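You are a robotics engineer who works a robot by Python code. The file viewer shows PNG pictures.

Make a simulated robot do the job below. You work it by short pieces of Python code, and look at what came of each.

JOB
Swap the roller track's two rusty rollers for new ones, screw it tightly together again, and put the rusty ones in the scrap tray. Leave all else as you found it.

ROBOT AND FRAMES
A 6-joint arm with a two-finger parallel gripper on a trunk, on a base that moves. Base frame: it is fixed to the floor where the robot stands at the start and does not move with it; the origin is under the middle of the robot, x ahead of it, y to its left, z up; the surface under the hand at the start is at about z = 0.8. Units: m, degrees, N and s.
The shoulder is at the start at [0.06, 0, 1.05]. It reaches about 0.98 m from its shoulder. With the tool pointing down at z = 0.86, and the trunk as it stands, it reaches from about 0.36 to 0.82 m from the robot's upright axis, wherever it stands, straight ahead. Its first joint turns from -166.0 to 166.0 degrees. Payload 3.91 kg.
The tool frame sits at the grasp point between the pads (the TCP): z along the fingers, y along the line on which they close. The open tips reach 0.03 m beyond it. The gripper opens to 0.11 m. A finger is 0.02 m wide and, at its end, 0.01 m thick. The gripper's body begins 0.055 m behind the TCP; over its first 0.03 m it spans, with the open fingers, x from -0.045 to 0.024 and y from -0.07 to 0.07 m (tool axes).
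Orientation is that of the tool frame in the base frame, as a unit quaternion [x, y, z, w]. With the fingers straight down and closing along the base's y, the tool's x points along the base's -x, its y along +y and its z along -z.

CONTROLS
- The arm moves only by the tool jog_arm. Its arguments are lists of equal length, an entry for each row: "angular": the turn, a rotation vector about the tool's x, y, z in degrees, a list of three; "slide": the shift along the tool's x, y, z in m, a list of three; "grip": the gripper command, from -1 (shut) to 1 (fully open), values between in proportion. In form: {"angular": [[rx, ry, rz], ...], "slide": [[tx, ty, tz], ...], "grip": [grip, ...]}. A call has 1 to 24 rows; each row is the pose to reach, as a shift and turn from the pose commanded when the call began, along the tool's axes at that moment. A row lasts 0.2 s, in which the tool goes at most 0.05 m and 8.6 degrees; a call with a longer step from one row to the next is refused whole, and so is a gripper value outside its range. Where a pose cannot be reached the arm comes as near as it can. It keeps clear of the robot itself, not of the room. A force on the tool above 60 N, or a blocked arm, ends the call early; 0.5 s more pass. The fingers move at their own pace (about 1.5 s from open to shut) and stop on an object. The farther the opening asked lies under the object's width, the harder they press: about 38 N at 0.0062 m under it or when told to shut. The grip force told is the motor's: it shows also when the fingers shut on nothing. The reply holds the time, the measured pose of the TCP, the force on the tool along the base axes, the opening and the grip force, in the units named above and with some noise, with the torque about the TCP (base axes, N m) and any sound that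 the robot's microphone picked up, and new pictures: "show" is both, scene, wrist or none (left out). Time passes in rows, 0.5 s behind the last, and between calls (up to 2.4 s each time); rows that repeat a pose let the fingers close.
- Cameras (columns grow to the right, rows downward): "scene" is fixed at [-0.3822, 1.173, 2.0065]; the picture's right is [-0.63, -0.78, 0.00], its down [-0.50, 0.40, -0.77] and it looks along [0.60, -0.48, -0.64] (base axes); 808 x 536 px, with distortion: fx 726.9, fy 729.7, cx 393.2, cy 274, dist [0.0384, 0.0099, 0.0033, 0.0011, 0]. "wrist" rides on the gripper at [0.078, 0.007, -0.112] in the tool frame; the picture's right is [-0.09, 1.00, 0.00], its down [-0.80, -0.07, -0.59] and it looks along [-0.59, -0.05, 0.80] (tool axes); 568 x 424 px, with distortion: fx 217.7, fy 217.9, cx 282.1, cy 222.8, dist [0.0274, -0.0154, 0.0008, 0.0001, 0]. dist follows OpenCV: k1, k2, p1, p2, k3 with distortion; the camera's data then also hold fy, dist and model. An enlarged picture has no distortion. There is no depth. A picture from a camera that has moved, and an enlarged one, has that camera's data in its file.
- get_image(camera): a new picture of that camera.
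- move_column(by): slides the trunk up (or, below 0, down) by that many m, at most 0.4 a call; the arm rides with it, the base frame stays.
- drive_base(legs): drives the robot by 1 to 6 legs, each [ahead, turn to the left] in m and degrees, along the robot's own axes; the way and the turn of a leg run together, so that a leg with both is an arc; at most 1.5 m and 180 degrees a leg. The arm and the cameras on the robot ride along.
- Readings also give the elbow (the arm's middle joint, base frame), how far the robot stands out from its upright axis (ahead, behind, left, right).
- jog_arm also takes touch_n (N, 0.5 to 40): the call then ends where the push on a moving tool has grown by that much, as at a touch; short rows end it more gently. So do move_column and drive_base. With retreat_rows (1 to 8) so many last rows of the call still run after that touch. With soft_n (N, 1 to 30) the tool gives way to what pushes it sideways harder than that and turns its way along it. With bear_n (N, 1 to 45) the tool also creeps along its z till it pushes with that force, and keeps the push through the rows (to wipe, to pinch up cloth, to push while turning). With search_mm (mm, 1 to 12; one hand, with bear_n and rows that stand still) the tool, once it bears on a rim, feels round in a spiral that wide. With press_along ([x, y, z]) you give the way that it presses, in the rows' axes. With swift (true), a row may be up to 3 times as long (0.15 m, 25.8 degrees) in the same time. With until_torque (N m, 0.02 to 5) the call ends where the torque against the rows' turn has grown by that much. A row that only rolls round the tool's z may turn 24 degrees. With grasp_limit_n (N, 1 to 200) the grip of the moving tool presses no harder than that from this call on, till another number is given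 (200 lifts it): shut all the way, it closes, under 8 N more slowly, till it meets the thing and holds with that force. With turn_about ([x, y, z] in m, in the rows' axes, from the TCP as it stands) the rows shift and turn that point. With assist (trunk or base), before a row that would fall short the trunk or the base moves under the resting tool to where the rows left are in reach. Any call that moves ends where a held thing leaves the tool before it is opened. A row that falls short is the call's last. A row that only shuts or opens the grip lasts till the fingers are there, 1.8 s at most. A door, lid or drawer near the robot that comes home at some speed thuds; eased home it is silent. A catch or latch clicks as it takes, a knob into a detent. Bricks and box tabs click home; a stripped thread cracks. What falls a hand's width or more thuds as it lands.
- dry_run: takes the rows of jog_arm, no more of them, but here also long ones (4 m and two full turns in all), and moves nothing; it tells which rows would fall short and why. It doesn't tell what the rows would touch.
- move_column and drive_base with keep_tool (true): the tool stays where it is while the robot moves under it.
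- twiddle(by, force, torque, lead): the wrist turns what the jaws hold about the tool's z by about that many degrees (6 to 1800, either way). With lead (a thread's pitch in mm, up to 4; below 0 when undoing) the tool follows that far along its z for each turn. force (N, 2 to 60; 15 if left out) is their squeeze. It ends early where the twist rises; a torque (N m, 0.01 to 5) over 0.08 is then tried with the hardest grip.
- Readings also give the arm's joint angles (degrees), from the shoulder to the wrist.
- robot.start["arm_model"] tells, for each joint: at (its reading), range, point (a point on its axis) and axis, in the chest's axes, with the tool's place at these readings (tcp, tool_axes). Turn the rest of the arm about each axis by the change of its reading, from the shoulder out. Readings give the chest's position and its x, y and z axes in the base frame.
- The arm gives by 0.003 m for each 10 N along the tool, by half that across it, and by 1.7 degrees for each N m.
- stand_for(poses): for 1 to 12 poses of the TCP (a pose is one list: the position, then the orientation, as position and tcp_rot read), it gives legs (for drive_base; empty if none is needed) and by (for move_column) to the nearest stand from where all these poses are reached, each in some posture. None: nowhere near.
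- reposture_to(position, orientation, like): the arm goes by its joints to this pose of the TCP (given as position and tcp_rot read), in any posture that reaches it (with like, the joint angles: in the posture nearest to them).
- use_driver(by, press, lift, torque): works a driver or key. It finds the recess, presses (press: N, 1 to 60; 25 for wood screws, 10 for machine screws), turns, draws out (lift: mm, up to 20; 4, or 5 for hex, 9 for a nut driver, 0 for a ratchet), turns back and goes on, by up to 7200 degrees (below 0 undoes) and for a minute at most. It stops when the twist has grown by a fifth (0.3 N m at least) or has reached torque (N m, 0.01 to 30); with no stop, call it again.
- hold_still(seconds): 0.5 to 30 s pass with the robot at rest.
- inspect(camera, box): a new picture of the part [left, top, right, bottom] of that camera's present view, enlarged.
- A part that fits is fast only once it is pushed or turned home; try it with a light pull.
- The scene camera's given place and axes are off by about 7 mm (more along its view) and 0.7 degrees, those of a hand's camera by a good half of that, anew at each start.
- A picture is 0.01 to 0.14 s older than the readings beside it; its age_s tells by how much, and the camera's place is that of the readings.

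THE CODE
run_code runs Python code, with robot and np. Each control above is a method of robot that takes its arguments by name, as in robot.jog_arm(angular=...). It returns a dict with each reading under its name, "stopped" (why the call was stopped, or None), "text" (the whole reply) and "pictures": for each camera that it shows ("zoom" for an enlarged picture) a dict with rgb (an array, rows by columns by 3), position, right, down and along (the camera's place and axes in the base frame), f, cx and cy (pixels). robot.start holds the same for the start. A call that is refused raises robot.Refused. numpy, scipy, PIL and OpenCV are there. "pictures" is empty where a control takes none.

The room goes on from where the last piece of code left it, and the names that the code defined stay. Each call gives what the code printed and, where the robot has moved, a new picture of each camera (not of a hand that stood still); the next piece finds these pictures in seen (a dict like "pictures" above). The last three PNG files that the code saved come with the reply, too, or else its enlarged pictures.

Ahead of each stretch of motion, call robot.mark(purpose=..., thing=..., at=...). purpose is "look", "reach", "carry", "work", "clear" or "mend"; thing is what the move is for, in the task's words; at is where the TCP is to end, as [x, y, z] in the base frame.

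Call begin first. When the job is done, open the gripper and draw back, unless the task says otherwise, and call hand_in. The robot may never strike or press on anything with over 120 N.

Request:
begin()

```text
The code runs in /workdir/runs/start0.
time: 0.0
position: [0.4922, -0.0871, 1.0292]
tcp_rot: [0.0, 1.0, 0.0, 0.0]
ft_force: [-0.5, 0.1, 0.2]
moment: [0.0, -0.04, 0.0]
finger_gap: 0.1099
gripper_force: 0.0
joint angles: [11.4, 12.6, 0.0, 115.3, 0.0, 52.1, -11.4]
elbow: [0.1843, -0.0248, 1.4321]
trunk travel left (down, up): [-0.475, 0.135]
robot x, y, heading: [0.0018, 0.0013, -0.1]
stands out: [0.542, 0.26, 0.263, 0.263]
chest position: [0.0002, -0.0005, 1.0498]
chest axes: [[1.0, 0.0, -0.0001], [0.0, 1.0, 0.0], [0.0001, 0.0, 1.0]]
at 0 s; pictures: scene, wrist
```

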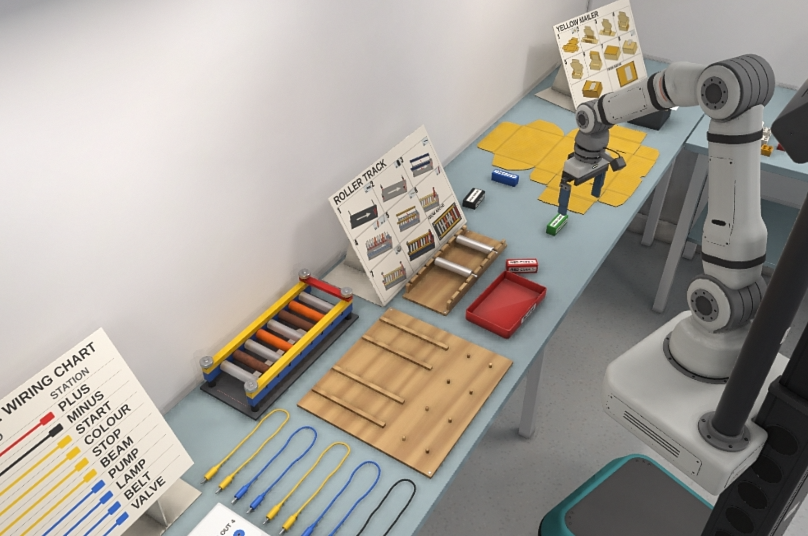

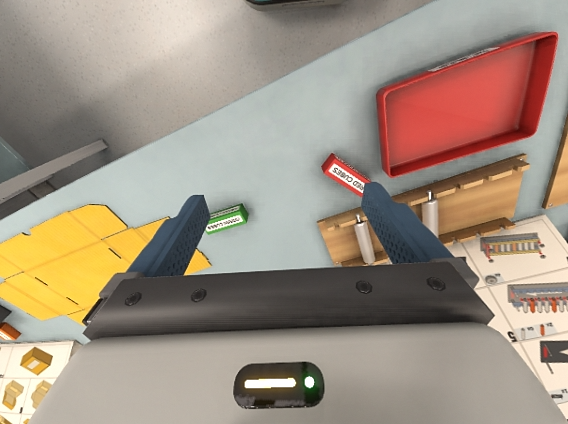

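```python
from PIL import Image
import cv2, json
def save(p,name):
    Image.fromarray(np.asarray(p['rgb']).astype('uint8')).save(name)
print(robot.start.keys())
print(robot.start['arm_model'])
r=robot.inspect(camera='scene',box=[325,120,475,310]); save(r['pictures']['zoom'],'z1.png')
print({k:(v if k!='rgb' else v.shape) for k,v in r['pictures']['zoom'].items()})
r=robot.inspect(camera='scene',box=[190,260,370,425]); save(r['pictures']['zoom'],'z2.png')
r=robot.inspect(camera='scene',box=[285,210,555,485]); save(r['pictures']['zoom'],'z3.png')
```

```text
dict_keys(['stopped', 'text', 'time', 'position', 'tcp_rot', 'ft_force', 'moment', 'finger_gap', 'gripper_force', 'joint angles', 'elbow', 'trunk travel left (down, up)', 'robot x, y, heading', 'stands out', 'chest position', 'chest axes', 'pictures', 'arm_model'])
{'at': [11.38, 12.59, 0.0, 115.33, 0.0, 52.08, -11.38], 'range': [[-164.0, 164.0], [-84.0, 118.0], [0.0, 0.0], [2.0, 147.0], [-164.0, 164.0], [-115.0, 115.0], [-172.0, 172.0]], 'point': [[0.0599, 0.0, -0.1598], [0.0599, 0.0, 0.0002], [0.0855, -0.0052, 0.1173], [0.1815, -0.0245, 0.3823], [0.2958, -0.0475, 0.3394], [0.4904, -0.0867, 0.1848], [0.4904, -0.0867, 0.1148]], 'axis': [[0.0001, 0.0, -1.0], [0.1973, 0.9803, 0.0], [0.0, 0.0, 0.0], [0.1973, 0.9803, 0.0], [0.7734, -0.1556, -0.6145], [0.1972, 0.9804, 0.0], [0.0001, 0.0, -1.0]], 'slides': [False, False, False, False, False, False, False], 'tcp': [0.4904, -0.0867, -0.0202], 'tool_axes': [[-1.0, -0.0001, -0.0001], [-0.0001, 1.0, 0.0], [0.0001, 0.0, -1.0]]}
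{'position': array([-0.3822,  1.173 ,  2.0065]), 'right': array([-0.629 , -0.7774,  0.    ]), 'down': array([-0.4991,  0.4038, -0.7667]), 'along': array([ 0.596 , -0.4822, -0.642 ]), 'f': 2068.1, 'cx': 384.7, 'cy': 436.5, 'age_s': 0.069, 'rgb': (539, 808, 3)}
at 0 s; pictures: z1.png, z2.png, z3.png
```

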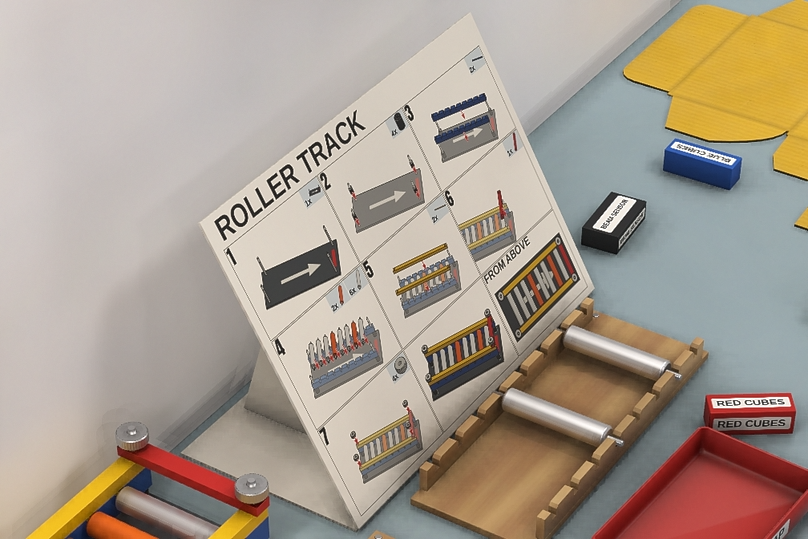

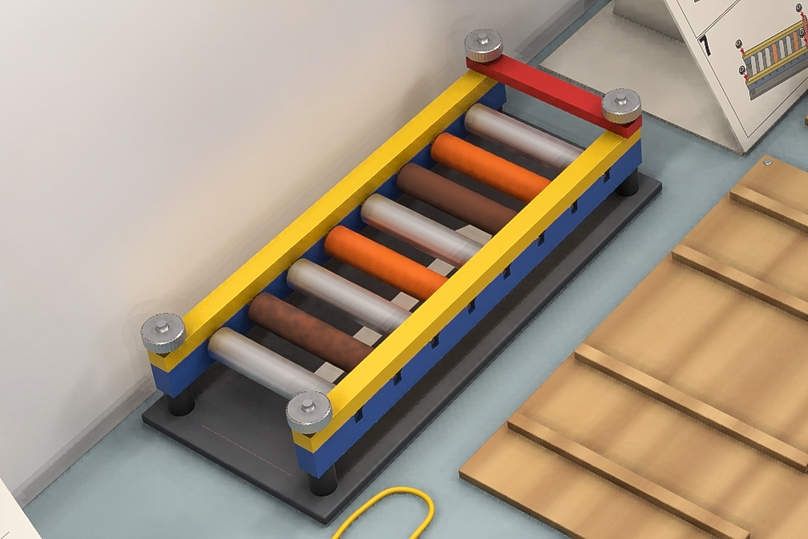

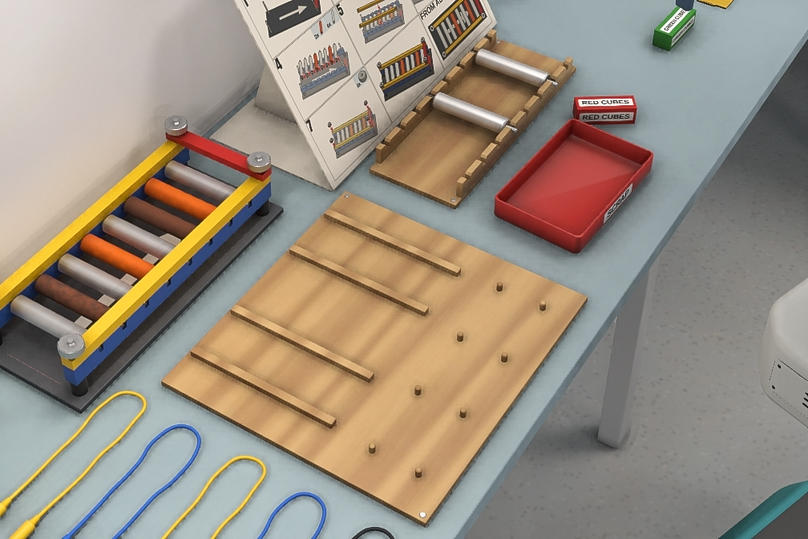

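```python
r=robot.inspect(camera='scene',box=[335,140,425,240]); save(r['pictures']['zoom'],'z1.png')
r=robot.inspect(camera='scene',box=[350,200,440,300]); save(r['pictures']['zoom'],'z2.png')
r=robot.inspect(camera='scene',box=[390,145,470,255]); save(r['pictures']['zoom'],'z3.png')
```

```text
at 0 s; pictures: z1.png, z2.png, z3.png
```

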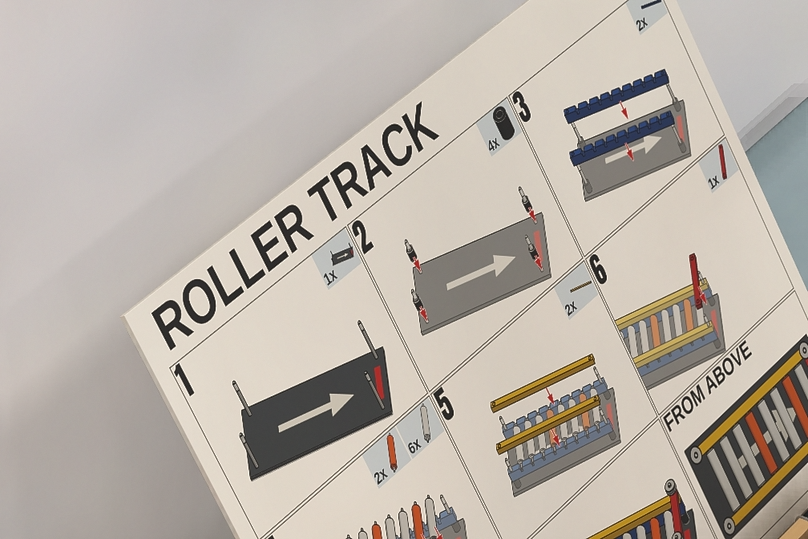

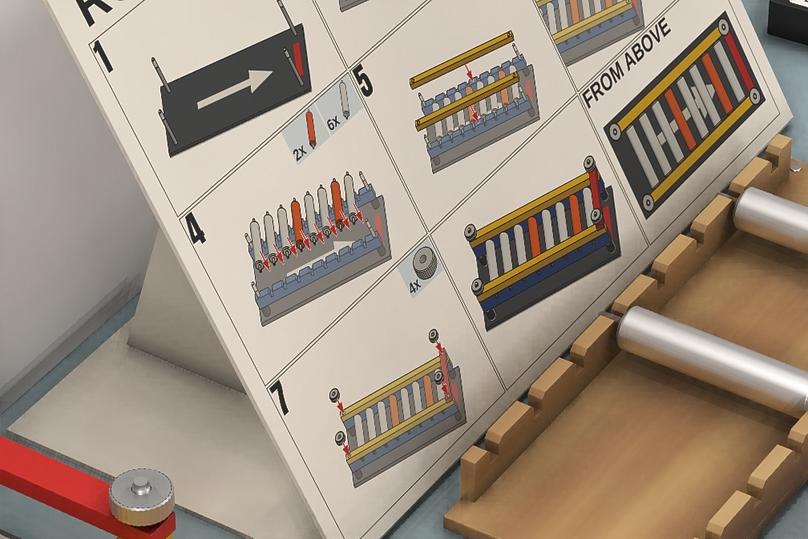

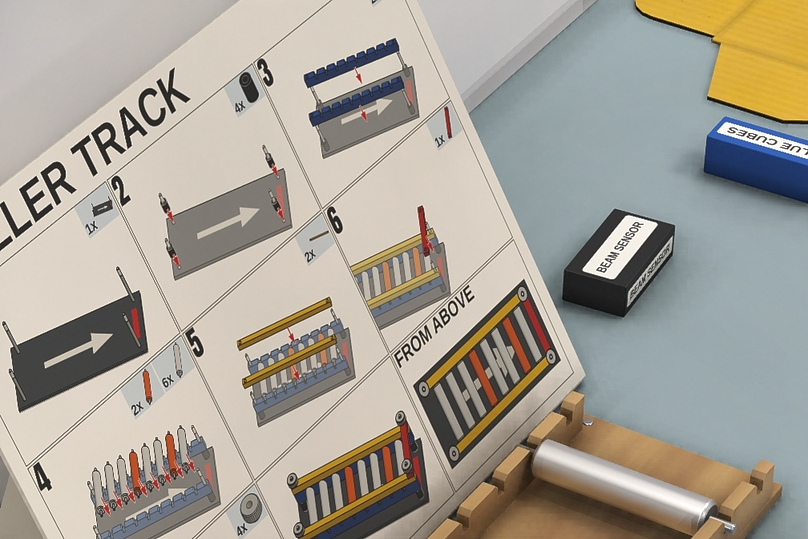

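```python
r=robot.inspect(camera='scene',box=[190,340,290,425]); save(r['pictures']['zoom'],'z1.png')
r=robot.inspect(camera='scene',box=[275,260,370,340]); save(r['pictures']['zoom'],'z2.png')
r=robot.inspect(camera='scene',box=[400,220,520,320]); save(r['pictures']['zoom'],'z3.png')
```

```text
at 0 s; pictures: z1.png, z2.png, z3.png
```

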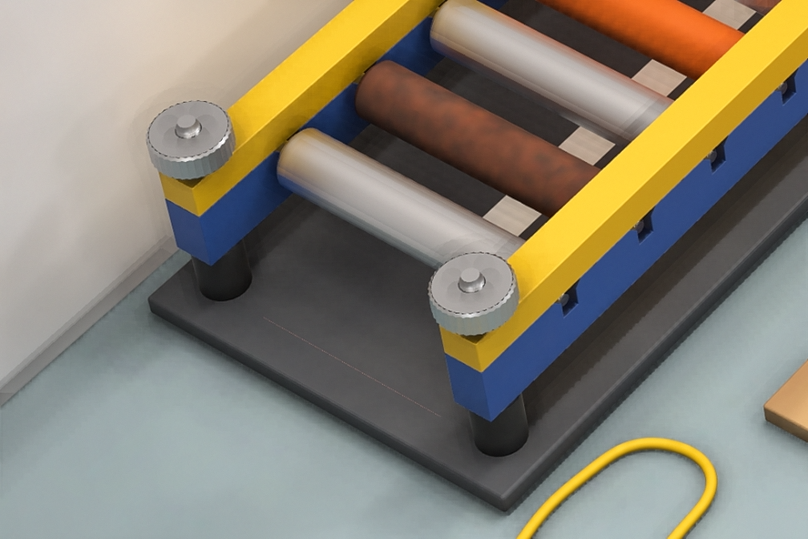

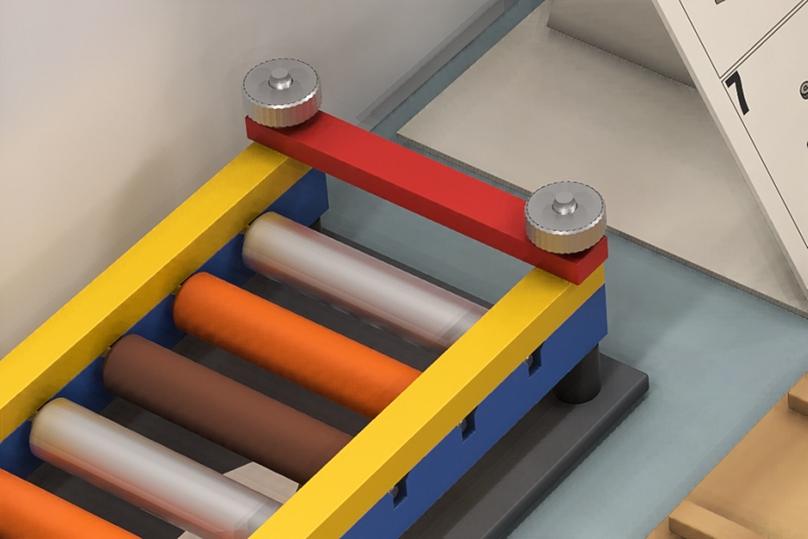

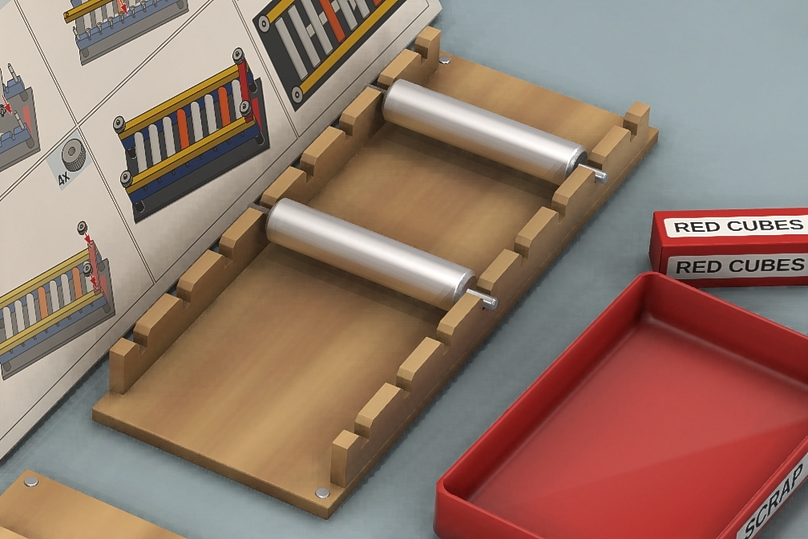

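```python
from scipy.spatial.transform import Rotation as R
np.set_printoptions(precision=4,suppress=True,linewidth=160)
def ray(p,u,v):
    if 'dist' in p and p['dist'] is not None:
        K=np.array([[p['f'],0,p['cx']],[0,p.get('fy',p['f']),p['cy']],[0,0,1.]])
        x,y=cv2.undistortPoints(np.array([[[u,v]]],float),K,np.array(p['dist'],float))[0,0]
    else:
        x,y=(u-p['cx'])/p['f'],(v-p['cy'])/p['f']
    d=x*np.array(p['right'])+y*np.array(p['down'])+np.array(p['along'])
    return np.array(p['position']),d/np.linalg.norm(d)
def onz(p,u,v,z):
    o,d=ray(p,u,v); return o+d*(z-o[2])/d[2]
def proj(p,X):
    X=np.atleast_2d(X)-np.array(p['position'])
    c=np.stack([X@np.array(p['right']),X@np.array(p['down']),X@np.array(p['along'])],1)
    if 'dist' in p and p['dist'] is not None:
        K=np.array([[p['f'],0,p['cx']],[0,p.get('fy',p['f']),p['cy']],[0,0,1.]])
        return cv2.projectPoints(c,np.zeros(3),np.zeros(3),K,np.array(p['dist'],float))[0][:,0]
    return np.stack([p['cx']+p['f']*c[:,0]/c[:,2],p['cy']+p['f']*c[:,1]/c[:,2]],1)
S0=robot.start['pictures']['scene']; W0=robot.start['pictures']['wrist']
print({k:v for k,v in S0.items() if k!='rgb'}); print({k:v for k,v in W0.items() if k!='rgb'})
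ZT=robot.inspect(camera='scene',box=[190,260,370,425])['pictures']['zoom']
ZB=robot.inspect(camera='scene',box=[285,210,555,485])['pictures']['zoom']
ZR=robot.inspect(camera='scene',box=[400,220,520,320])['pictures']['zoom']
for n,uv in dict(a=(143,418),b=(327,524),c=(662,187)).items(): print('plate',n,onz(ZT,*uv,0.803))
for n,uv in dict(a=(163,383),b=(425,524),c=(587,297),d=(345,194)).items(): print('board',n,onz(ZB,*uv,0.806))
for uv in [(499,291),(543,310),(460,342),(504,362),(418,394),(463,417),(372,452),(418,477)]: print('peg',onz(ZB,*uv,0.808))
for uv in [(326,212),(459,270),(292,249),(426,309),(233,310),(371,374),(194,349),(333,420)]: print('bearer',onz(ZB,*uv,0.818))
for uv in [(497,198),(580,238),(652,152),(573,121)]: print('tray',onz(ZB,*uv,0.83))
for z in (0.86,0.87,0.88):
    for uv in [(163,324),(309,405),(483,38),(621,98)]: print('nut',z,onz(ZT,*uv,z))
for uv in [(93,410),(328,508),(659,130),(445,52)]: print('rack',onz(ZR,*uv,0.806))
for uv in [(470,517),(557,320),(677,165)]: print('edge',onz(S0,*uv,0.8))
```

```text
{'position': array([-0.3822,  1.173 ,  2.0065]), 'right': array([-0.629 , -0.7774,  0.    ]), 'down': array([-0.4991,  0.4038, -0.7667]), 'along': array([ 0.596 , -0.4822, -0.642 ]), 'f': 726.9, 'cx': 393.2, 'cy': 274.0, 'fy': 729.7, 'dist': array([0.0384, 0.0099, 0.0033, 0.0011, 0.    ]), 'model': 'radial', 'age_s': 0.069}
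{'position': array([ 0.4126, -0.0794,  1.1406]), 'right': array([ 0.0872,  0.9962, -0.0004]), 'down': array([ 0.8006, -0.0698,  0.5951]), 'along': array([ 0.5928, -0.0522, -0.8037]), 'f': 217.7, 'cx': 282.1, 'cy': 222.8, 'fy': 217.9, 'dist': array([ 0.0274, -0.0154,  0.0008,  0.0001,  0.    ]), 'model': 'radial', 'age_s': 0.031}
plate a [0.7002 0.8353 0.803 ]
plate b [0.5471 0.7863 0.803 ]
plate c [0.6622 0.4346 0.803 ]
board a [0.5254 0.6986 0.806 ]
board b [0.2153 0.5968 0.806 ]
board c [0.3271 0.2535 0.806 ]
board d [0.6355 0.3596 0.806 ]
peg [0.3957 0.3265 0.808 ]
peg [0.3431 0.3081 0.808 ]
peg [0.3667 0.413  0.808 ]
peg [0.3154 0.3952 0.808 ]
peg [0.3407 0.4969 0.808 ]
peg [0.2879 0.4804 0.808 ]
peg [0.3133 0.5831 0.808 ]
peg [0.2604 0.5668 0.808 ]
bearer [0.6149 0.4055 0.818 ]
bearer [0.4423 0.3465 0.818 ]
bearer [0.5904 0.4753 0.818 ]
bearer [0.4205 0.4161 0.818 ]
bearer [0.5551 0.5848 0.818 ]
bearer [0.3868 0.5237 0.818 ]
bearer [0.535 0.651 0.818]
bearer [0.3642 0.5935 0.818 ]
tray [0.4945 0.238  0.83  ]
tray [0.3836 0.21   0.83  ]
tray [0.4343 0.0293 0.83  ]
tray [0.5389 0.0623 0.83  ]
nut 0.86 [0.714  0.8029 0.86  ]
nut 0.86 [0.5925 0.7644 0.86  ]
nut 0.86 [0.8275 0.4763 0.86  ]
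nut 0.86 [0.707  0.4361 0.86  ]
nut 0.87 [0.7045 0.8061 0.87  ]
nut 0.87 [0.584 0.768 0.87 ]
nut 0.87 [0.817  0.4824 0.87  ]
nut 0.87 [0.6975 0.4425 0.87  ]
nut 0.88 [0.6949 0.8094 0.88  ]
nut 0.88 [0.5755 0.7715 0.88  ]
nut 0.88 [0.8064 0.4884 0.88  ]
nut 0.88 [0.688 0.449 0.88 ]
rack [0.6517 0.307  0.806 ]
rack [0.5351 0.2673 0.806 ]
rack [ 0.6361 -0.047   0.806 ]
rack [ 0.7511 -0.009   0.806 ]
edge [0.1101 0.5931 0.8   ]
edge [0.3582 0.0689 0.8   ]
edge [ 0.5928 -0.7555  0.8   ]
at 0 s; pictures: 011_zoom.png, 012_zoom.png, 013_zoom.png
```

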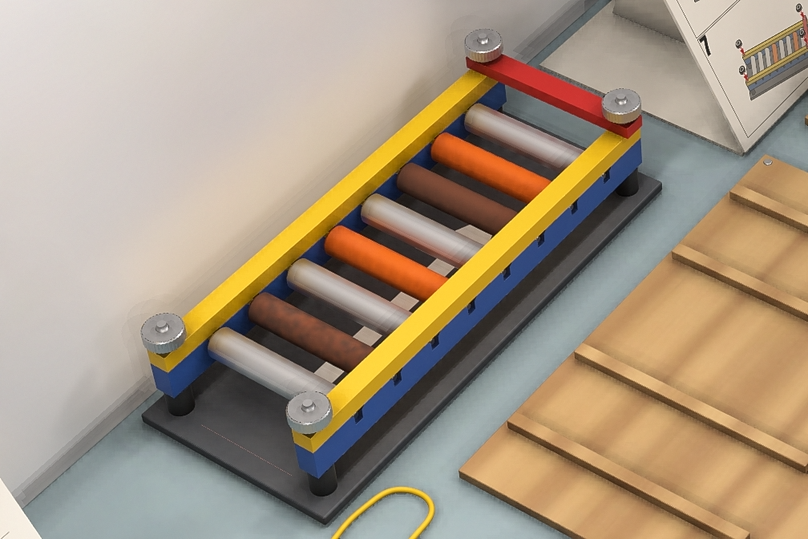

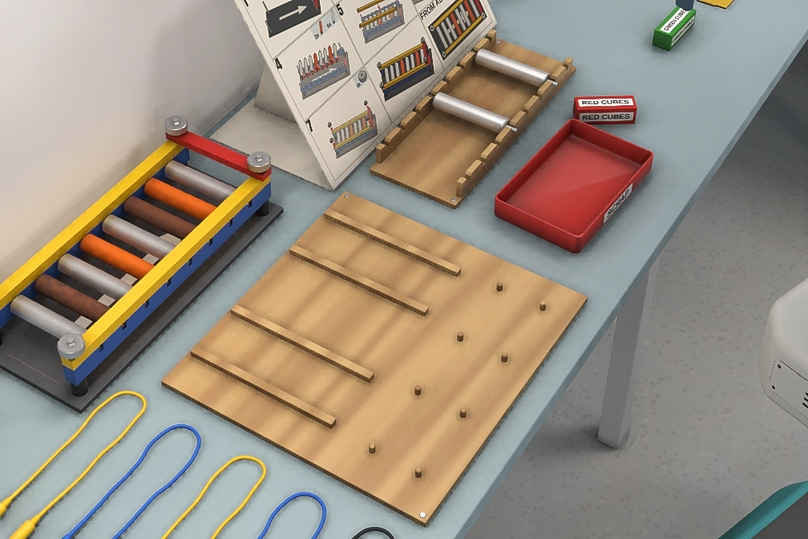

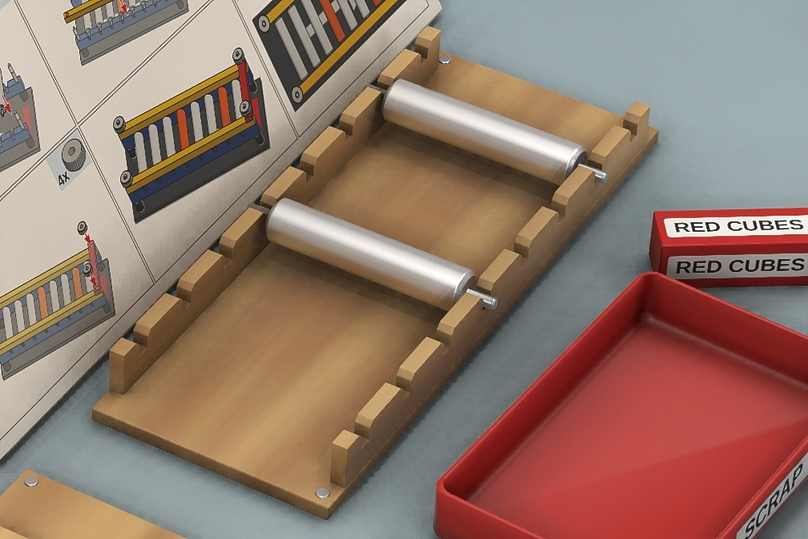

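```python
TH=np.radians(18.0)
U=np.array([np.cos(TH),np.sin(TH),0]); V=np.array([-np.sin(TH),np.cos(TH),0]); Z=np.array([0,0,1.])
def T(p): p=np.asarray(p); return np.array([p@U,p@V,p[2]])
def B(u,v,z): return u*U+v*V+z*Z
for uv in [(20,505),(140,405),(545,70),(605,12)]: print('back',T(onz(ZT,*uv,0.8)))
for uv in [(460,539),(640,250),(808,20)]: print('front',T(onz(ZB,*uv,0.8)))
r=robot.inspect(camera='scene',box=[500,280,808,536]); ZC=r['pictures']['zoom']; save(ZC,'z1.png')
r=robot.inspect(camera='scene',box=[120,330,260,470]); ZW=r['pictures']['zoom']; save(ZW,'z2.png')
r=robot.inspect(camera='scene',box=[530,70,660,240]); ZG=r['pictures']['zoom']; save(ZG,'z3.png')
```

```text
back [0.9401 0.6726 0.8   ]
back [0.9362 0.5692 0.8   ]
back [0.9184 0.1474 0.8   ]
back [0.9215 0.0642 0.8   ]
front [0.3538 0.4935 0.8   ]
front [0.3721 0.0313 0.8   ]
front [ 0.3636 -0.5299  0.8   ]
at 0 s; pictures: z1.png, z2.png, z3.png
```

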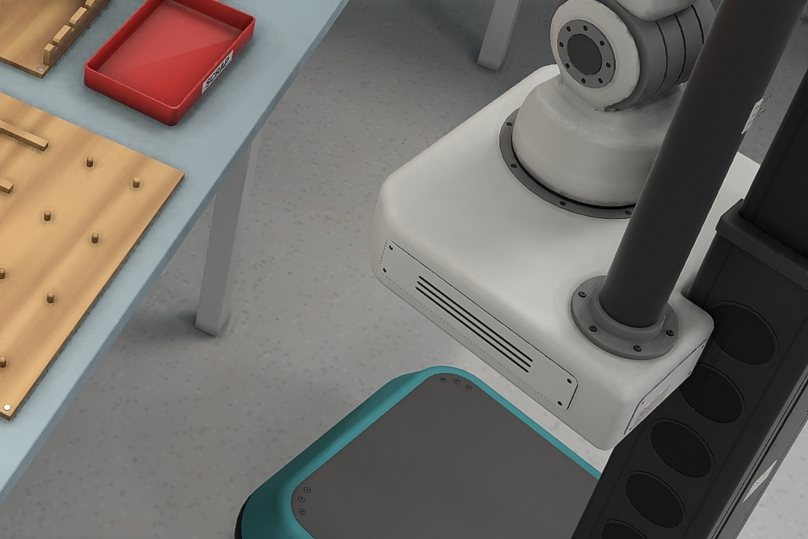

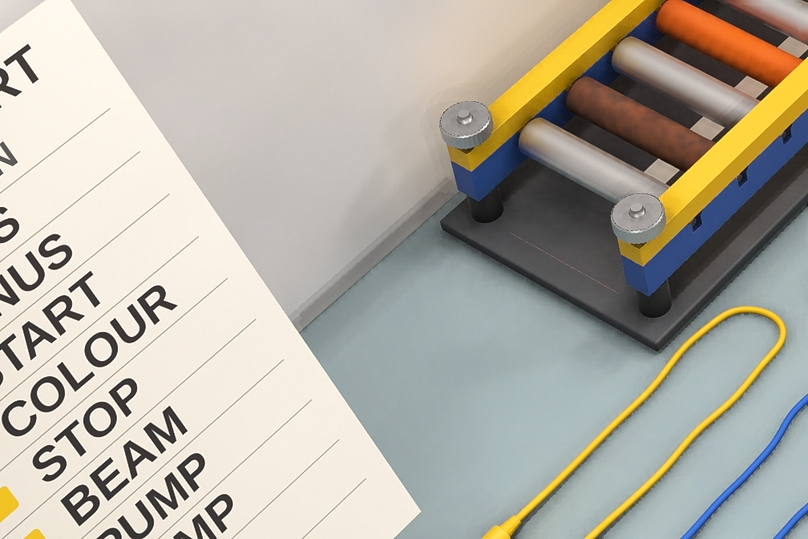

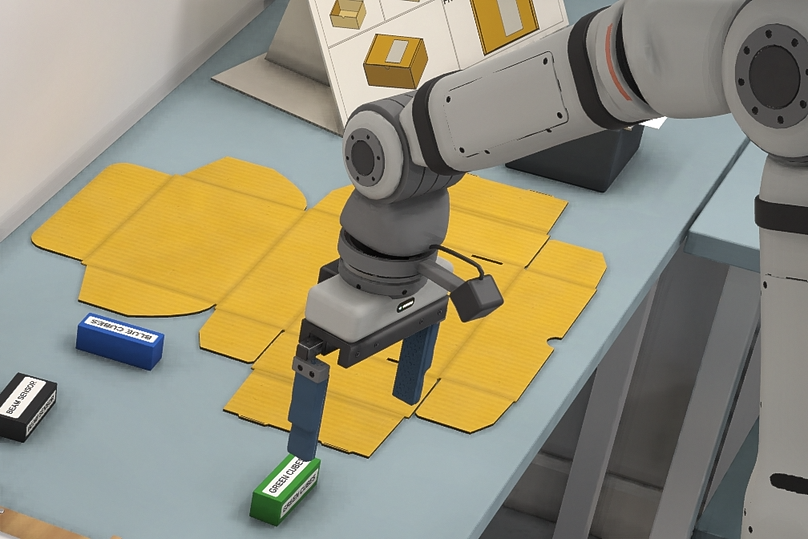

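```python
r=robot.inspect(camera='scene',box=[480,0,808,200]); ZF=r['pictures']['zoom']; save(ZF,'z1.png')
r=robot.inspect(camera='scene',box=[0,300,260,536]); save(r['pictures']['zoom'],'z2.png')
for z in (0.8,0.85,0.89):
    print(z,[onz(ZC,*uv,z) for uv in [(385,180),(545,68),(600,410),(712,325)]])
def Rtool(yaw,tilt=0):
    # fingers down; yaw = heading (deg, base) of the tool's -x
    return R.from_euler('z',yaw,degrees=True)*R.from_quat([0,1,0,0])
q=Rtool(18).as_quat().tolist(); q2=Rtool(18+90).as_quat().tolist()
poses=[B(0.908,0.552,0.88).tolist()+q,B(0.908,0.225,0.89).tolist()+q,B(0.908,0.552,0.96).tolist()+q,B(0.65,-0.175,0.84).tolist()+q,B(0.49,-0.02,0.84).tolist()+q,B(0.48,0.3,0.83).tolist()+q,B(0.48,0.46,0.83).tolist()+q]
print(robot.stand_for(poses=poses)['text'])
```

```text
0.8 [array([0.1897, 0.0906, 0.8   ]), array([ 0.1851, -0.192 ,  0.8   ]), array([-0.1163,  0.1676,  0.8   ]), array([-0.1295, -0.002 ,  0.8   ])]
0.85 [array([0.166 , 0.1355, 0.85  ]), array([ 0.1616, -0.1354,  0.85  ]), array([-0.1273,  0.2093,  0.85  ]), array([-0.14  ,  0.0467,  0.85  ])]
0.89 [array([0.1471, 0.1713, 0.89  ]), array([ 0.1428, -0.0901,  0.89  ]), array([-0.1361,  0.2426,  0.89  ]), array([-0.1483,  0.0857,  0.89  ])]
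legs: [[0.0, 45.0], [0.4243, 0.0], [0.0, -30.0]]
by: -0.3
at 0 s; pictures: scene, wrist, z1.png, z2.png
```

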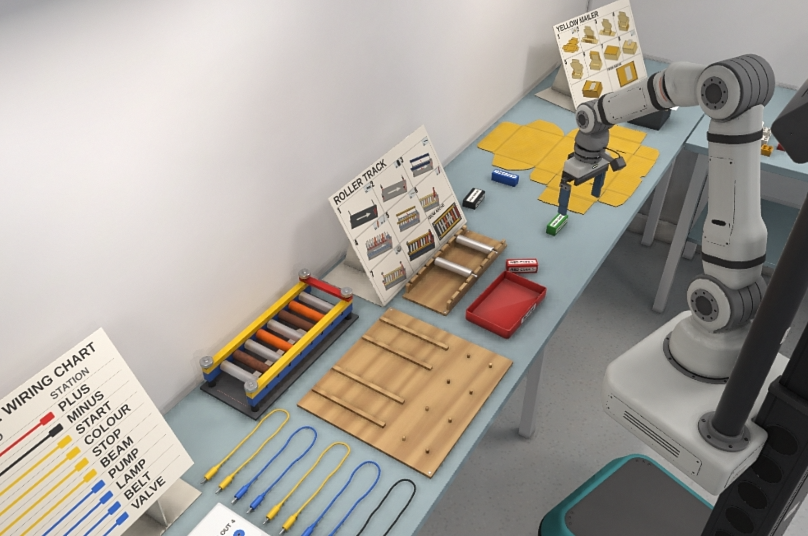

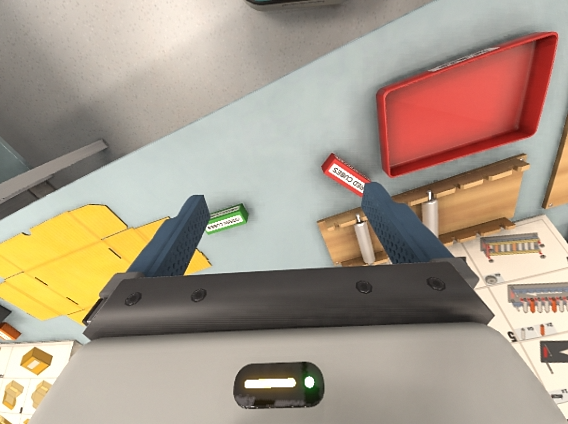

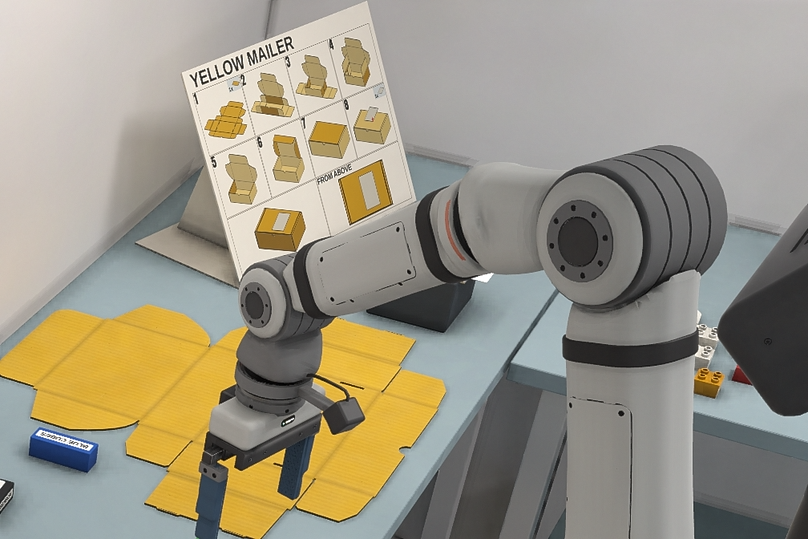

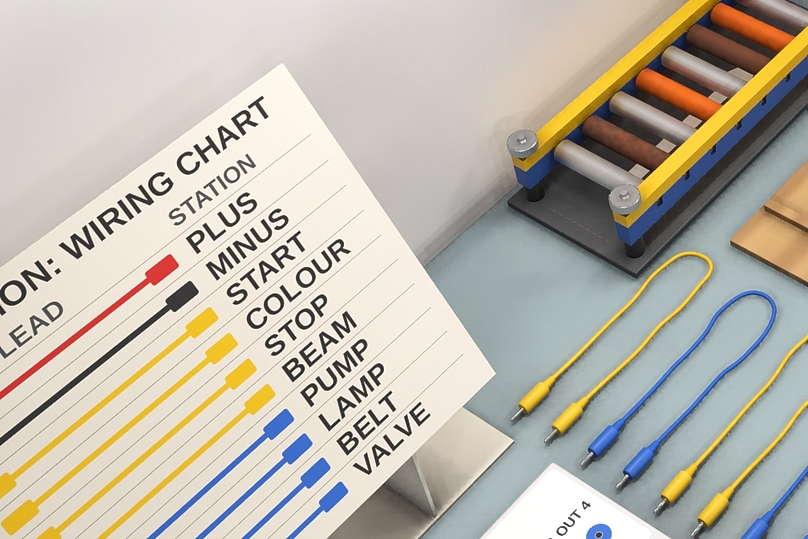

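```python
o,d=ray(ZF,271,10); print(T(o),T(d))
for uv in [(420,152),(475,166),(735,223),(775,234)]: print('end',T(onz(ZF,*uv,0.8)))
for uv in [(0,325),(100,255),(195,172)]: print('back',T(onz(ZF,*uv,0.8)))
for uv in [(383,539),(505,365),(558,292)]: print('front',T(onz(ZF,*uv,0.8)))
oT,dT=T(o),T(d)
for v in np.arange(-1.1,-1.6,-0.05): print(round(v,2),oT+dT*(v-oT[1])/dT[1])
# chart of the roller track
for uv in [(383,306),(466,222)]: print('chart foot',T(onz(S0,*uv,0.8)))
for uv in [(328,196),(423,125)]:
    o,d=ray(S0,*uv); oT,dT=T(o),T(d)
    print([ (oT+dT*(z-oT[2])/dT[2]) for z in (0.95,1.0,1.05,1.1)])
```

```text
[-0.001   1.2337  2.0065] [ 0.2945 -0.8992 -0.3236]
end [ 0.661  -1.6446  0.8   ]
end [ 0.5717 -1.6397  0.8   ]
end [ 0.1873 -1.65    0.8   ]
end [ 0.1304 -1.6437  0.8   ]
back [ 0.9576 -0.7793  0.8   ]
back [ 0.9335 -1.0414  0.8   ]
back [ 0.9315 -1.3793  0.8   ]
front [ 0.3552 -0.573   0.8   ]
front [ 0.3526 -1.0446  0.8   ]
front [ 0.3491 -1.2872  0.8   ]
-1.1 [ 0.7633 -1.1     1.1667]
-1.15 [ 0.7796 -1.15    1.1487]
-1.2 [ 0.796  -1.2     1.1307]
-1.25 [ 0.8124 -1.25    1.1127]
-1.3 [ 0.8288 -1.3     1.0947]
-1.35 [ 0.8451 -1.35    1.0767]
-1.4 [ 0.8615 -1.4     1.0587]
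-1.45 [ 0.8779 -1.45    1.0407]
-1.5 [ 0.8943 -1.5     1.0227]
-1.55 [ 0.9106 -1.55    1.0047]
chart foot [0.7388 0.1416 0.8   ]
chart foot [ 0.7361 -0.2776  0.8   ]
[array([0.9998, 0.0046, 0.95  ]), array([0.9525, 0.0628, 1.    ]), array([0.9051, 0.121 , 1.05  ]), array([0.8577, 0.1791, 1.1   ])]
[array([ 0.9892, -0.4532,  0.95  ]), array([ 0.9424, -0.3733,  1.    ]), array([ 0.8955, -0.2935,  1.05  ]), array([ 0.8486, -0.2137,  1.1   ])]
at 0 s; pictures: none, as the robot has not moved
```

```python
def zoom(cam,box):
    return robot.inspect(camera=cam,box=[int(b) for b in box])['pictures']['zoom']
def enh(p,name,lo=2,hi=98):
    a=p['rgb'].astype(float); l,h=np.percentile(a,lo),np.percentile(a,hi)
    Image.fromarray(np.clip((a-l)/(h-l)*255,0,255).astype('uint8')).save(name)
Za=zoom('scene',[520,0,655,90]); enh(Za,'z1.png')
Zb=zoom('scene',[410,95,545,185]); enh(Zb,'z2.png')
Zc=zoom('scene',[280,215,415,305]); enh(Zc,'z3.png')
```

```text
at 0 s; pictures: z1.png, z2.png, z3.png
```

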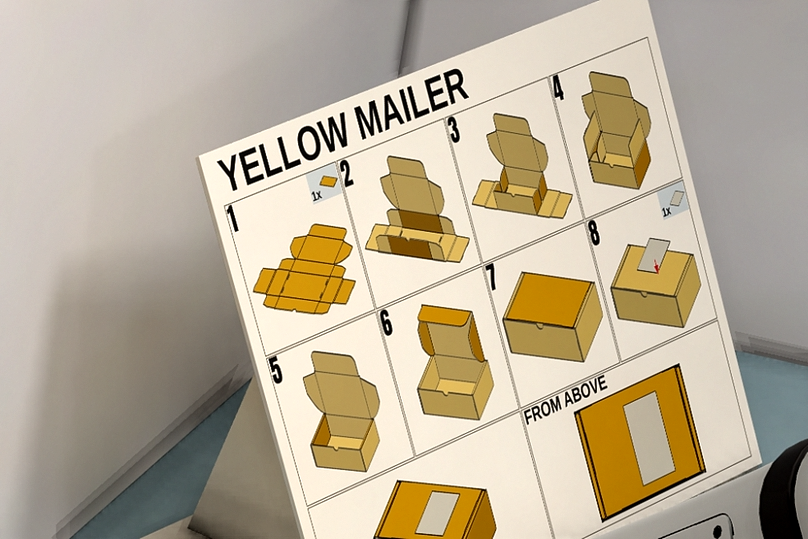

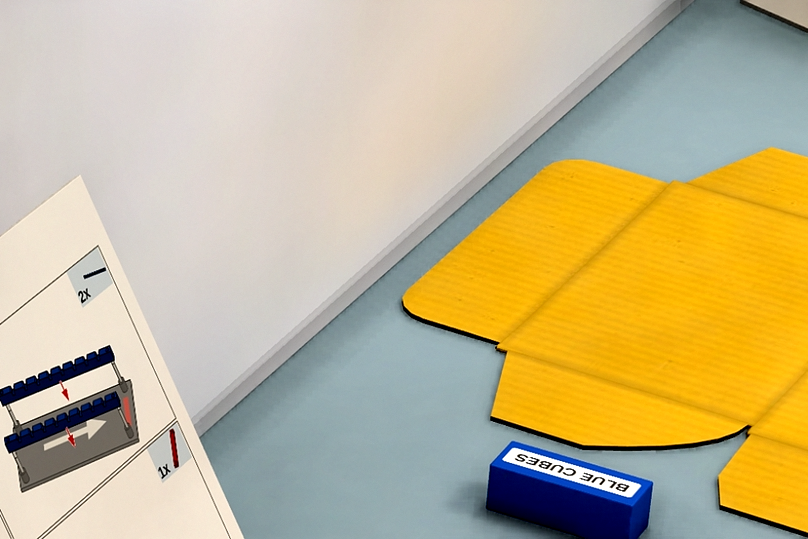

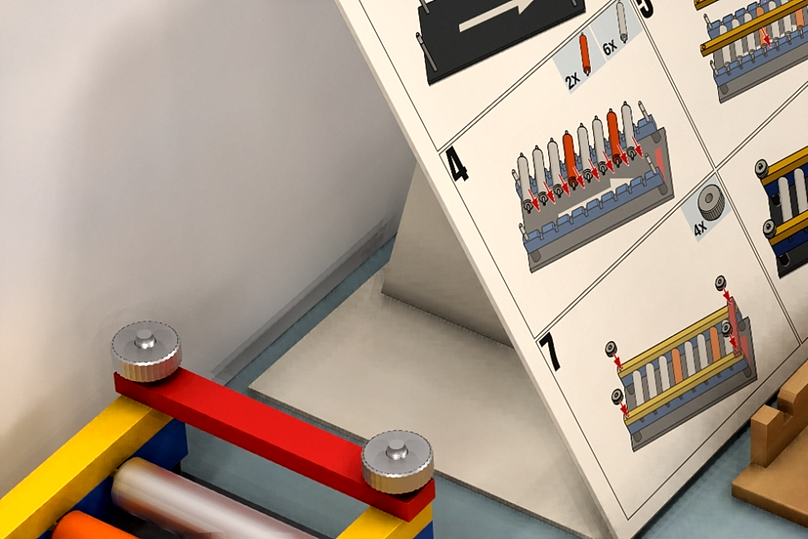

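```python
for p,uv in [(Za,(68,539)),(Za,(250,383)),(Zb,(200,437)),(Zb,(693,3)),(Zc,(225,385)),(Zc,(397,236)),(ZW,(302,331)),(ZW,(452,196))]: print('back',T(onz(p,*uv,0.8)),)
for p,uv in [(Za,(56,530)),(Za,(240,366)),(Zb,(196,415)),(Zb,(665,2)),(Zc,(215,372)),(Zc,(400,208)),(ZW,(296,312)),(ZW,(450,178))]: print('band',T(onz(p,*uv,0.8)),)
for p,uv in [(Za,(737,350)),(Za,(808,365))]: print('end',T(onz(p,*uv,0.8)),)
for uv in [(411,5),(403,70)]:
    o,d=ray(Za,*uv); oT,dT=T(o),T(d)
    print([oT+dT*(v-oT[1])/dT[1] for v in (-1.65,-1.7,-1.8)])
```

```text
back [ 0.9316 -1.1299  0.8   ]
back [ 0.928  -1.4026  0.8   ]
back [ 0.9329 -0.4903  0.8   ]
back [ 0.9305 -1.0857  0.8   ]
back [0.9349 0.1493 0.8   ]
back [0.9333 0.0259 0.8   ]
back [0.9361 0.6725 0.8   ]
back [0.9372 0.5576 0.8   ]
band [ 0.943  -1.1372  0.8   ]
band [ 0.944  -1.4238  0.8   ]
band [ 0.9455 -0.508   0.8   ]
band [ 0.9454 -1.0776  0.8   ]
band [0.9438 0.1448 0.8   ]
band [0.9441 0.0087 0.8   ]
band [0.9487 0.6651 0.8   ]
band [0.9479 0.5482 0.8   ]
end [ 0.6781 -1.6268  0.8   ]
end [ 0.6312 -1.629   0.8   ]
[array([ 0.9449, -1.65  ,  0.9687]), array([ 0.9613, -1.7   ,  0.9508]), array([ 0.9941, -1.8   ,  0.9148])]
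[array([ 0.9428, -1.65  ,  0.9257]), array([ 0.9592, -1.7   ,  0.907 ]), array([ 0.9919, -1.8   ,  0.8695])]
at 0 s; pictures: none, as the robot has not moved
```

```python
from scipy.optimize import least_squares
AM=robot.start['arm_model']
def fk(q,links=False):
    Rm=np.eye(3); t=np.zeros(3); pts=[]
    for i in range(7):
        a=np.array(AM['axis'][i]); p=np.array(AM['point'][i])
        pts.append(Rm@p+t)
        if np.linalg.norm(a)<0.5: continue
        Ri=R.from_rotvec(a/np.linalg.norm(a)*np.radians(q[i]-AM['at'][i])).as_matrix()
        t=t+Rm@(p-Ri@p); Rm=Rm@Ri
    out=(Rm@np.array(AM['tcp'])+t, Rm@np.array(AM['tool_axes']).T)
    return out+(pts,) if links else out
idx=[0,1,3,4,5,6]
def ik(p,Rt,q0=None):
    q0=np.array(AM['at'] if q0 is None else q0,float)
    lo=np.array([AM['range'][i][0] for i in idx]); hi=np.array([AM['range'][i][1] for i in idx])
    def f(x):
        q=np.zeros(7); q[idx]=x; pp,RR=fk(q)
        return np.r_[(pp-p)*1000,R.from_matrix(RR@Rt.T).as_rotvec()*300]
    s=least_squares(f,np.clip(q0[idx],lo+.1,hi-.1),bounds=(lo,hi)); q=np.zeros(7); q[idx]=s.x
    return q,np.linalg.norm(s.fun)
for rr in (0.28,0.3,0.32,0.34,0.36,0.7,0.76,0.78,0.8,0.82,0.84):
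    print(rr,[ (lambda o:(o[0].round(0)[[1,3,5]],round(o[1],1)))(ik(np.array([rr,0,z-1.05]),Rtool(0).as_matrix())) for z in (0.84,0.91,0.98)])
for uv in [(197,326),(215,336),(226,322)]: print('leg',T(onz(ZC,*uv,0.0)))
o,d=ray(ZC,237,150);print(T(o),T(d))
```

```text
0.28 [(array([ 24., 147.,  16.]), np.float64(59.8)), (array([  7., 147.,  31.]), np.float64(53.0)), (array([ -8., 147.,  44.]), np.float64(29.9))]
0.3 [(array([ 23., 147.,  14.]), np.float64(43.3)), (array([  8., 147.,  29.]), np.float64(36.7)), (array([ -7., 147.,  41.]), np.float64(14.8))]
0.32 [(array([ 23., 147.,  13.]), np.float64(26.8)), (array([  9., 147.,  27.]), np.float64(20.5)), (array([ -5., 147.,  38.]), np.float64(0.0))]
0.34 [(array([ 23., 147.,  11.]), np.float64(10.3)), (array([  9., 147.,  24.]), np.float64(4.2)), (array([ -2., 144.,  38.]), np.float64(0.0))]
0.36 [(array([ 24., 146.,  11.]), np.float64(0.0)), (array([ 11., 145.,  25.]), np.float64(0.0)), (array([  0., 141.,  39.]), np.float64(0.0))]
0.7 [(array([52., 80., 48.]), np.float64(0.0)), (array([47., 79., 55.]), np.float64(0.0)), (array([42., 76., 62.]), np.float64(0.0))]
0.76 [(array([61., 62., 58.]), np.float64(0.0)), (array([56., 61., 64.]), np.float64(0.0)), (array([52., 57., 71.]), np.float64(0.0))]
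0.78 [(array([64., 54., 61.]), np.float64(0.0)), (array([59., 53., 68.]), np.float64(0.0)), (array([56., 49., 75.]), np.float64(0.0))]
0.8 [(array([69., 45., 66.]), np.float64(0.0)), (array([64., 44., 72.]), np.float64(0.0)), (array([61., 38., 80.]), np.float64(0.0))]
0.82 [(array([75., 33., 73.]), np.float64(0.0)), (array([71., 30., 79.]), np.float64(0.0)), (array([71., 19., 90.]), np.float64(0.0))]
0.84 [(array([85., 11., 83.]), np.float64(5.4)), (array([80., 11., 88.]), np.float64(7.6)), (array([75., 11., 92.]), np.float64(15.0))]
leg [ 0.487  -0.3023  0.    ]
leg [ 0.4544 -0.3     0.    ]
leg [ 0.4514 -0.335   0.    ]
[-0.001   1.2337  2.0065] [ 0.2098 -0.678  -0.7045]
at 0 s; pictures: none, as the robot has not moved
```

```python
robot.mark(purpose='reach',thing='roller track',at=B(0.60,0.243,1.03).tolist())
r=robot.drive_base(legs=[[0,89.7],[0.347,0],[0,-71.6]])
print(r['text'])
```

```text
time: 10.1
position: [0.4898, 0.429, 1.0299]
tcp_rot: [-0.156, 0.988, 0.0, -0.002]
ft_force: [0.5, -0.2, 0.9]
moment: [0.04, -0.01, 0.04]
finger_gap: 0.1099
gripper_force: 0.0
joint angles: [11.3, 12.6, 0.0, 115.2, 0.0, 52.3, -11.3]
elbow: [0.1768, 0.3932, 1.4311]
trunk travel left (down, up): [-0.475, 0.135]
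robot x, y, heading: [-0.0048, 0.3596, 18.0]
stands out: [0.544, 0.26, 0.263, 0.263]
chest position: [-0.0034, 0.3603, 1.0497]
chest axes: [[0.9509, 0.3094, -0.0006], [-0.3094, 0.9509, 0.0], [0.0006, 0.0002, 1.0]]
at 10 s; pictures: scene, wrist
```

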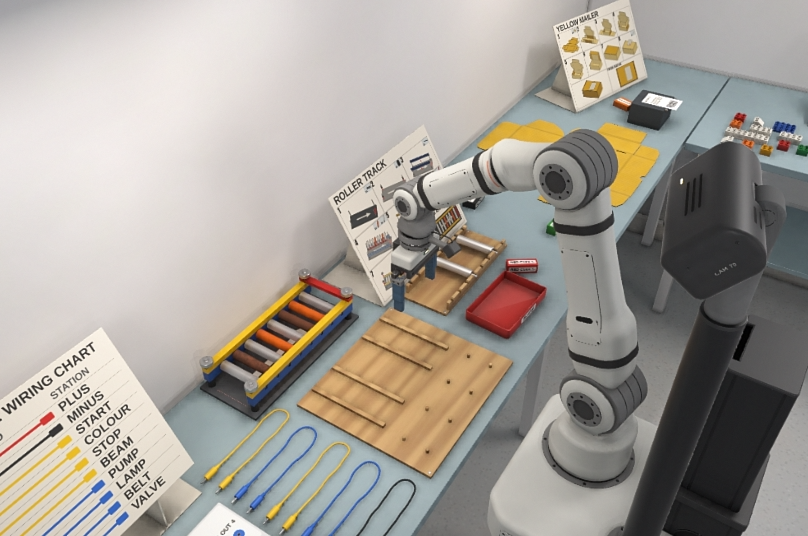

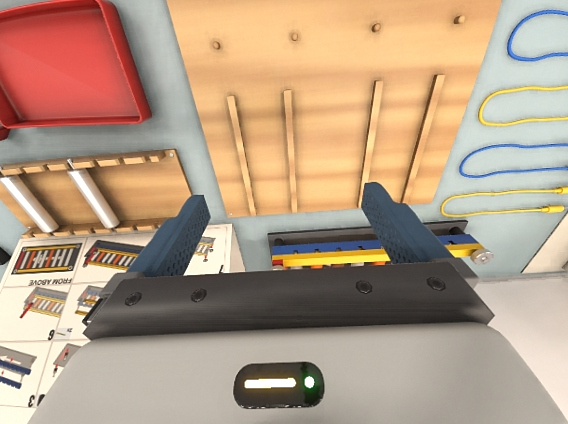

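```python
W1=seen['wrist']; S1=seen['scene']
print({k:v for k,v in W1.items() if k!='rgb'})
W1a=zoom('wrist',[255,190,385,290]); save(W1a,'z1.png')
W1b=zoom('wrist',[410,190,568,310]); save(W1b,'z2.png')
W1c=zoom('wrist',[0,130,200,260]); save(W1c,'z3.png')
W1d=zoom('wrist',[170,0,340,230]); W1e=zoom('wrist',[330,0,510,230])
print({k:v for k,v in W1a.items() if k!='rgb'},W1a['rgb'].shape)
```

```text
{'position': array([0.413 , 0.4128, 1.1413]), 'right': array([-0.2252,  0.9743,  0.0002]), 'down': array([0.7851, 0.1814, 0.5922]), 'along': array([ 0.577 ,  0.1336, -0.8058]), 'f': 217.7, 'cx': 282.1, 'cy': 222.8, 'fy': 217.9, 'dist': array([ 0.0274, -0.0154,  0.0008,  0.0001,  0.    ]), 'model': 'radial', 'age_s': 0.019}
{'position': array([0.413 , 0.4128, 1.1413]), 'right': array([-0.2252,  0.9743,  0.0002]), 'down': array([0.7851, 0.1814, 0.5922]), 'along': array([ 0.577 ,  0.1336, -0.8058]), 'f': 920.6, 'cx': 124.8, 'cy': 138.3, 'age_s': 0.019} (421, 568, 3)
at 10 s; pictures: z1.png, z2.png, z3.png
```

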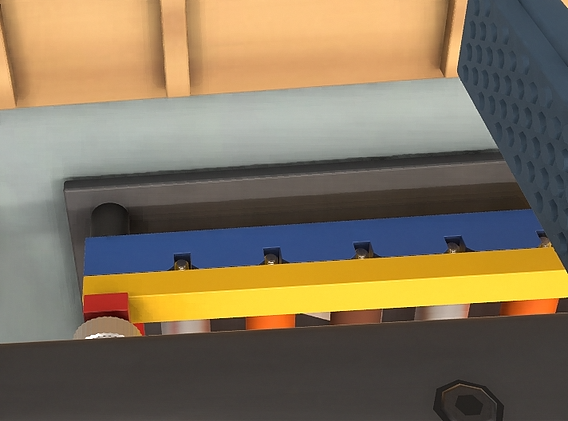

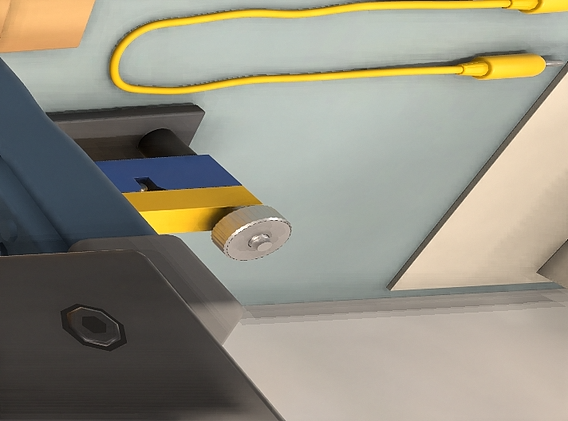

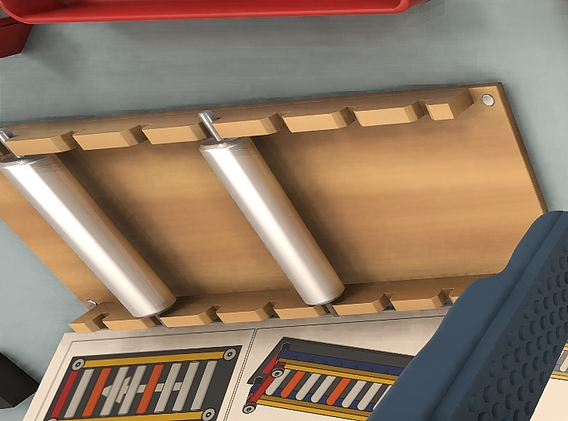

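```python
def tri(obs):
    A=np.zeros((3,3)); b=np.zeros(3); rays=[]
    for p,uv in obs:
        o,d=ray(p,*uv); M=np.eye(3)-np.outer(d,d); A+=M; b+=M@o; rays.append((o,M))
    X=np.linalg.solve(A,b); return X,[float(np.linalg.norm(M@(X-o))) for o,M in rays]
for uv in [(260,304),(560,286)]: print('back',T(onz(W1b,*uv,0.8)))
for uv in [(260,323),(560,307)]: print('band',T(onz(W1b,*uv,0.8)))
for uv in [(65,180),(495,150)]: print('plate bottom',T(onz(W1a,*uv,0.8)))
print('plate bottom',T(onz(W1b,197,104,0.8)))
print('board',T(onz(W1b,79,46,0.808)),T(onz(W1a,10,110,0.808)),T(onz(W1a,450,78,0.808)))
X,e=tri([(W1b,(261,243)),(ZT,(308,402))]); print('stud B',T(X),e)
X,e=tri([(W1c,(488,100)),(ZR,(322,492))]); print('rack screw',T(X),e)
X,e=tri([(W1c,(91,303)),(ZR,(445,59))]); print('rack screw2',T(X),e)
X,e=tri([(W1b,(79,46)),(ZB,(163,381))]); print('board corner',T(X),e)
save(W1d,'z1.png'); save(W1e,'z2.png')
```

```text
back [0.9691 0.7023 0.8   ]
back [0.9676 0.8923 0.8   ]
band [0.9899 0.7113 0.8   ]
band [0.9901 0.9068 0.8   ]
plate bottom [0.7923 0.2128 0.8   ]
plate bottom [0.7919 0.414  0.8   ]
plate bottom [0.7927 0.5923 0.8   ]
board [0.7436 0.5104 0.808 ] [0.7446 0.1949 0.808 ] [0.7446 0.3854 0.808 ]
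stud B [0.7885 0.5579 0.894 ] [0.00870249883752314, 0.008702498837523392]
rack screw [0.6152 0.0733 0.7934] [0.010706817095046707, 0.010706817095046766]
rack screw2 [ 0.7231 -0.2417  0.8034] [0.011408506196213839, 0.011408506196213817]
board corner [0.7251 0.5012 0.8151] [0.01142138172126963, 0.011421381721269525]
at 10 s; pictures: z1.png, z2.png
```

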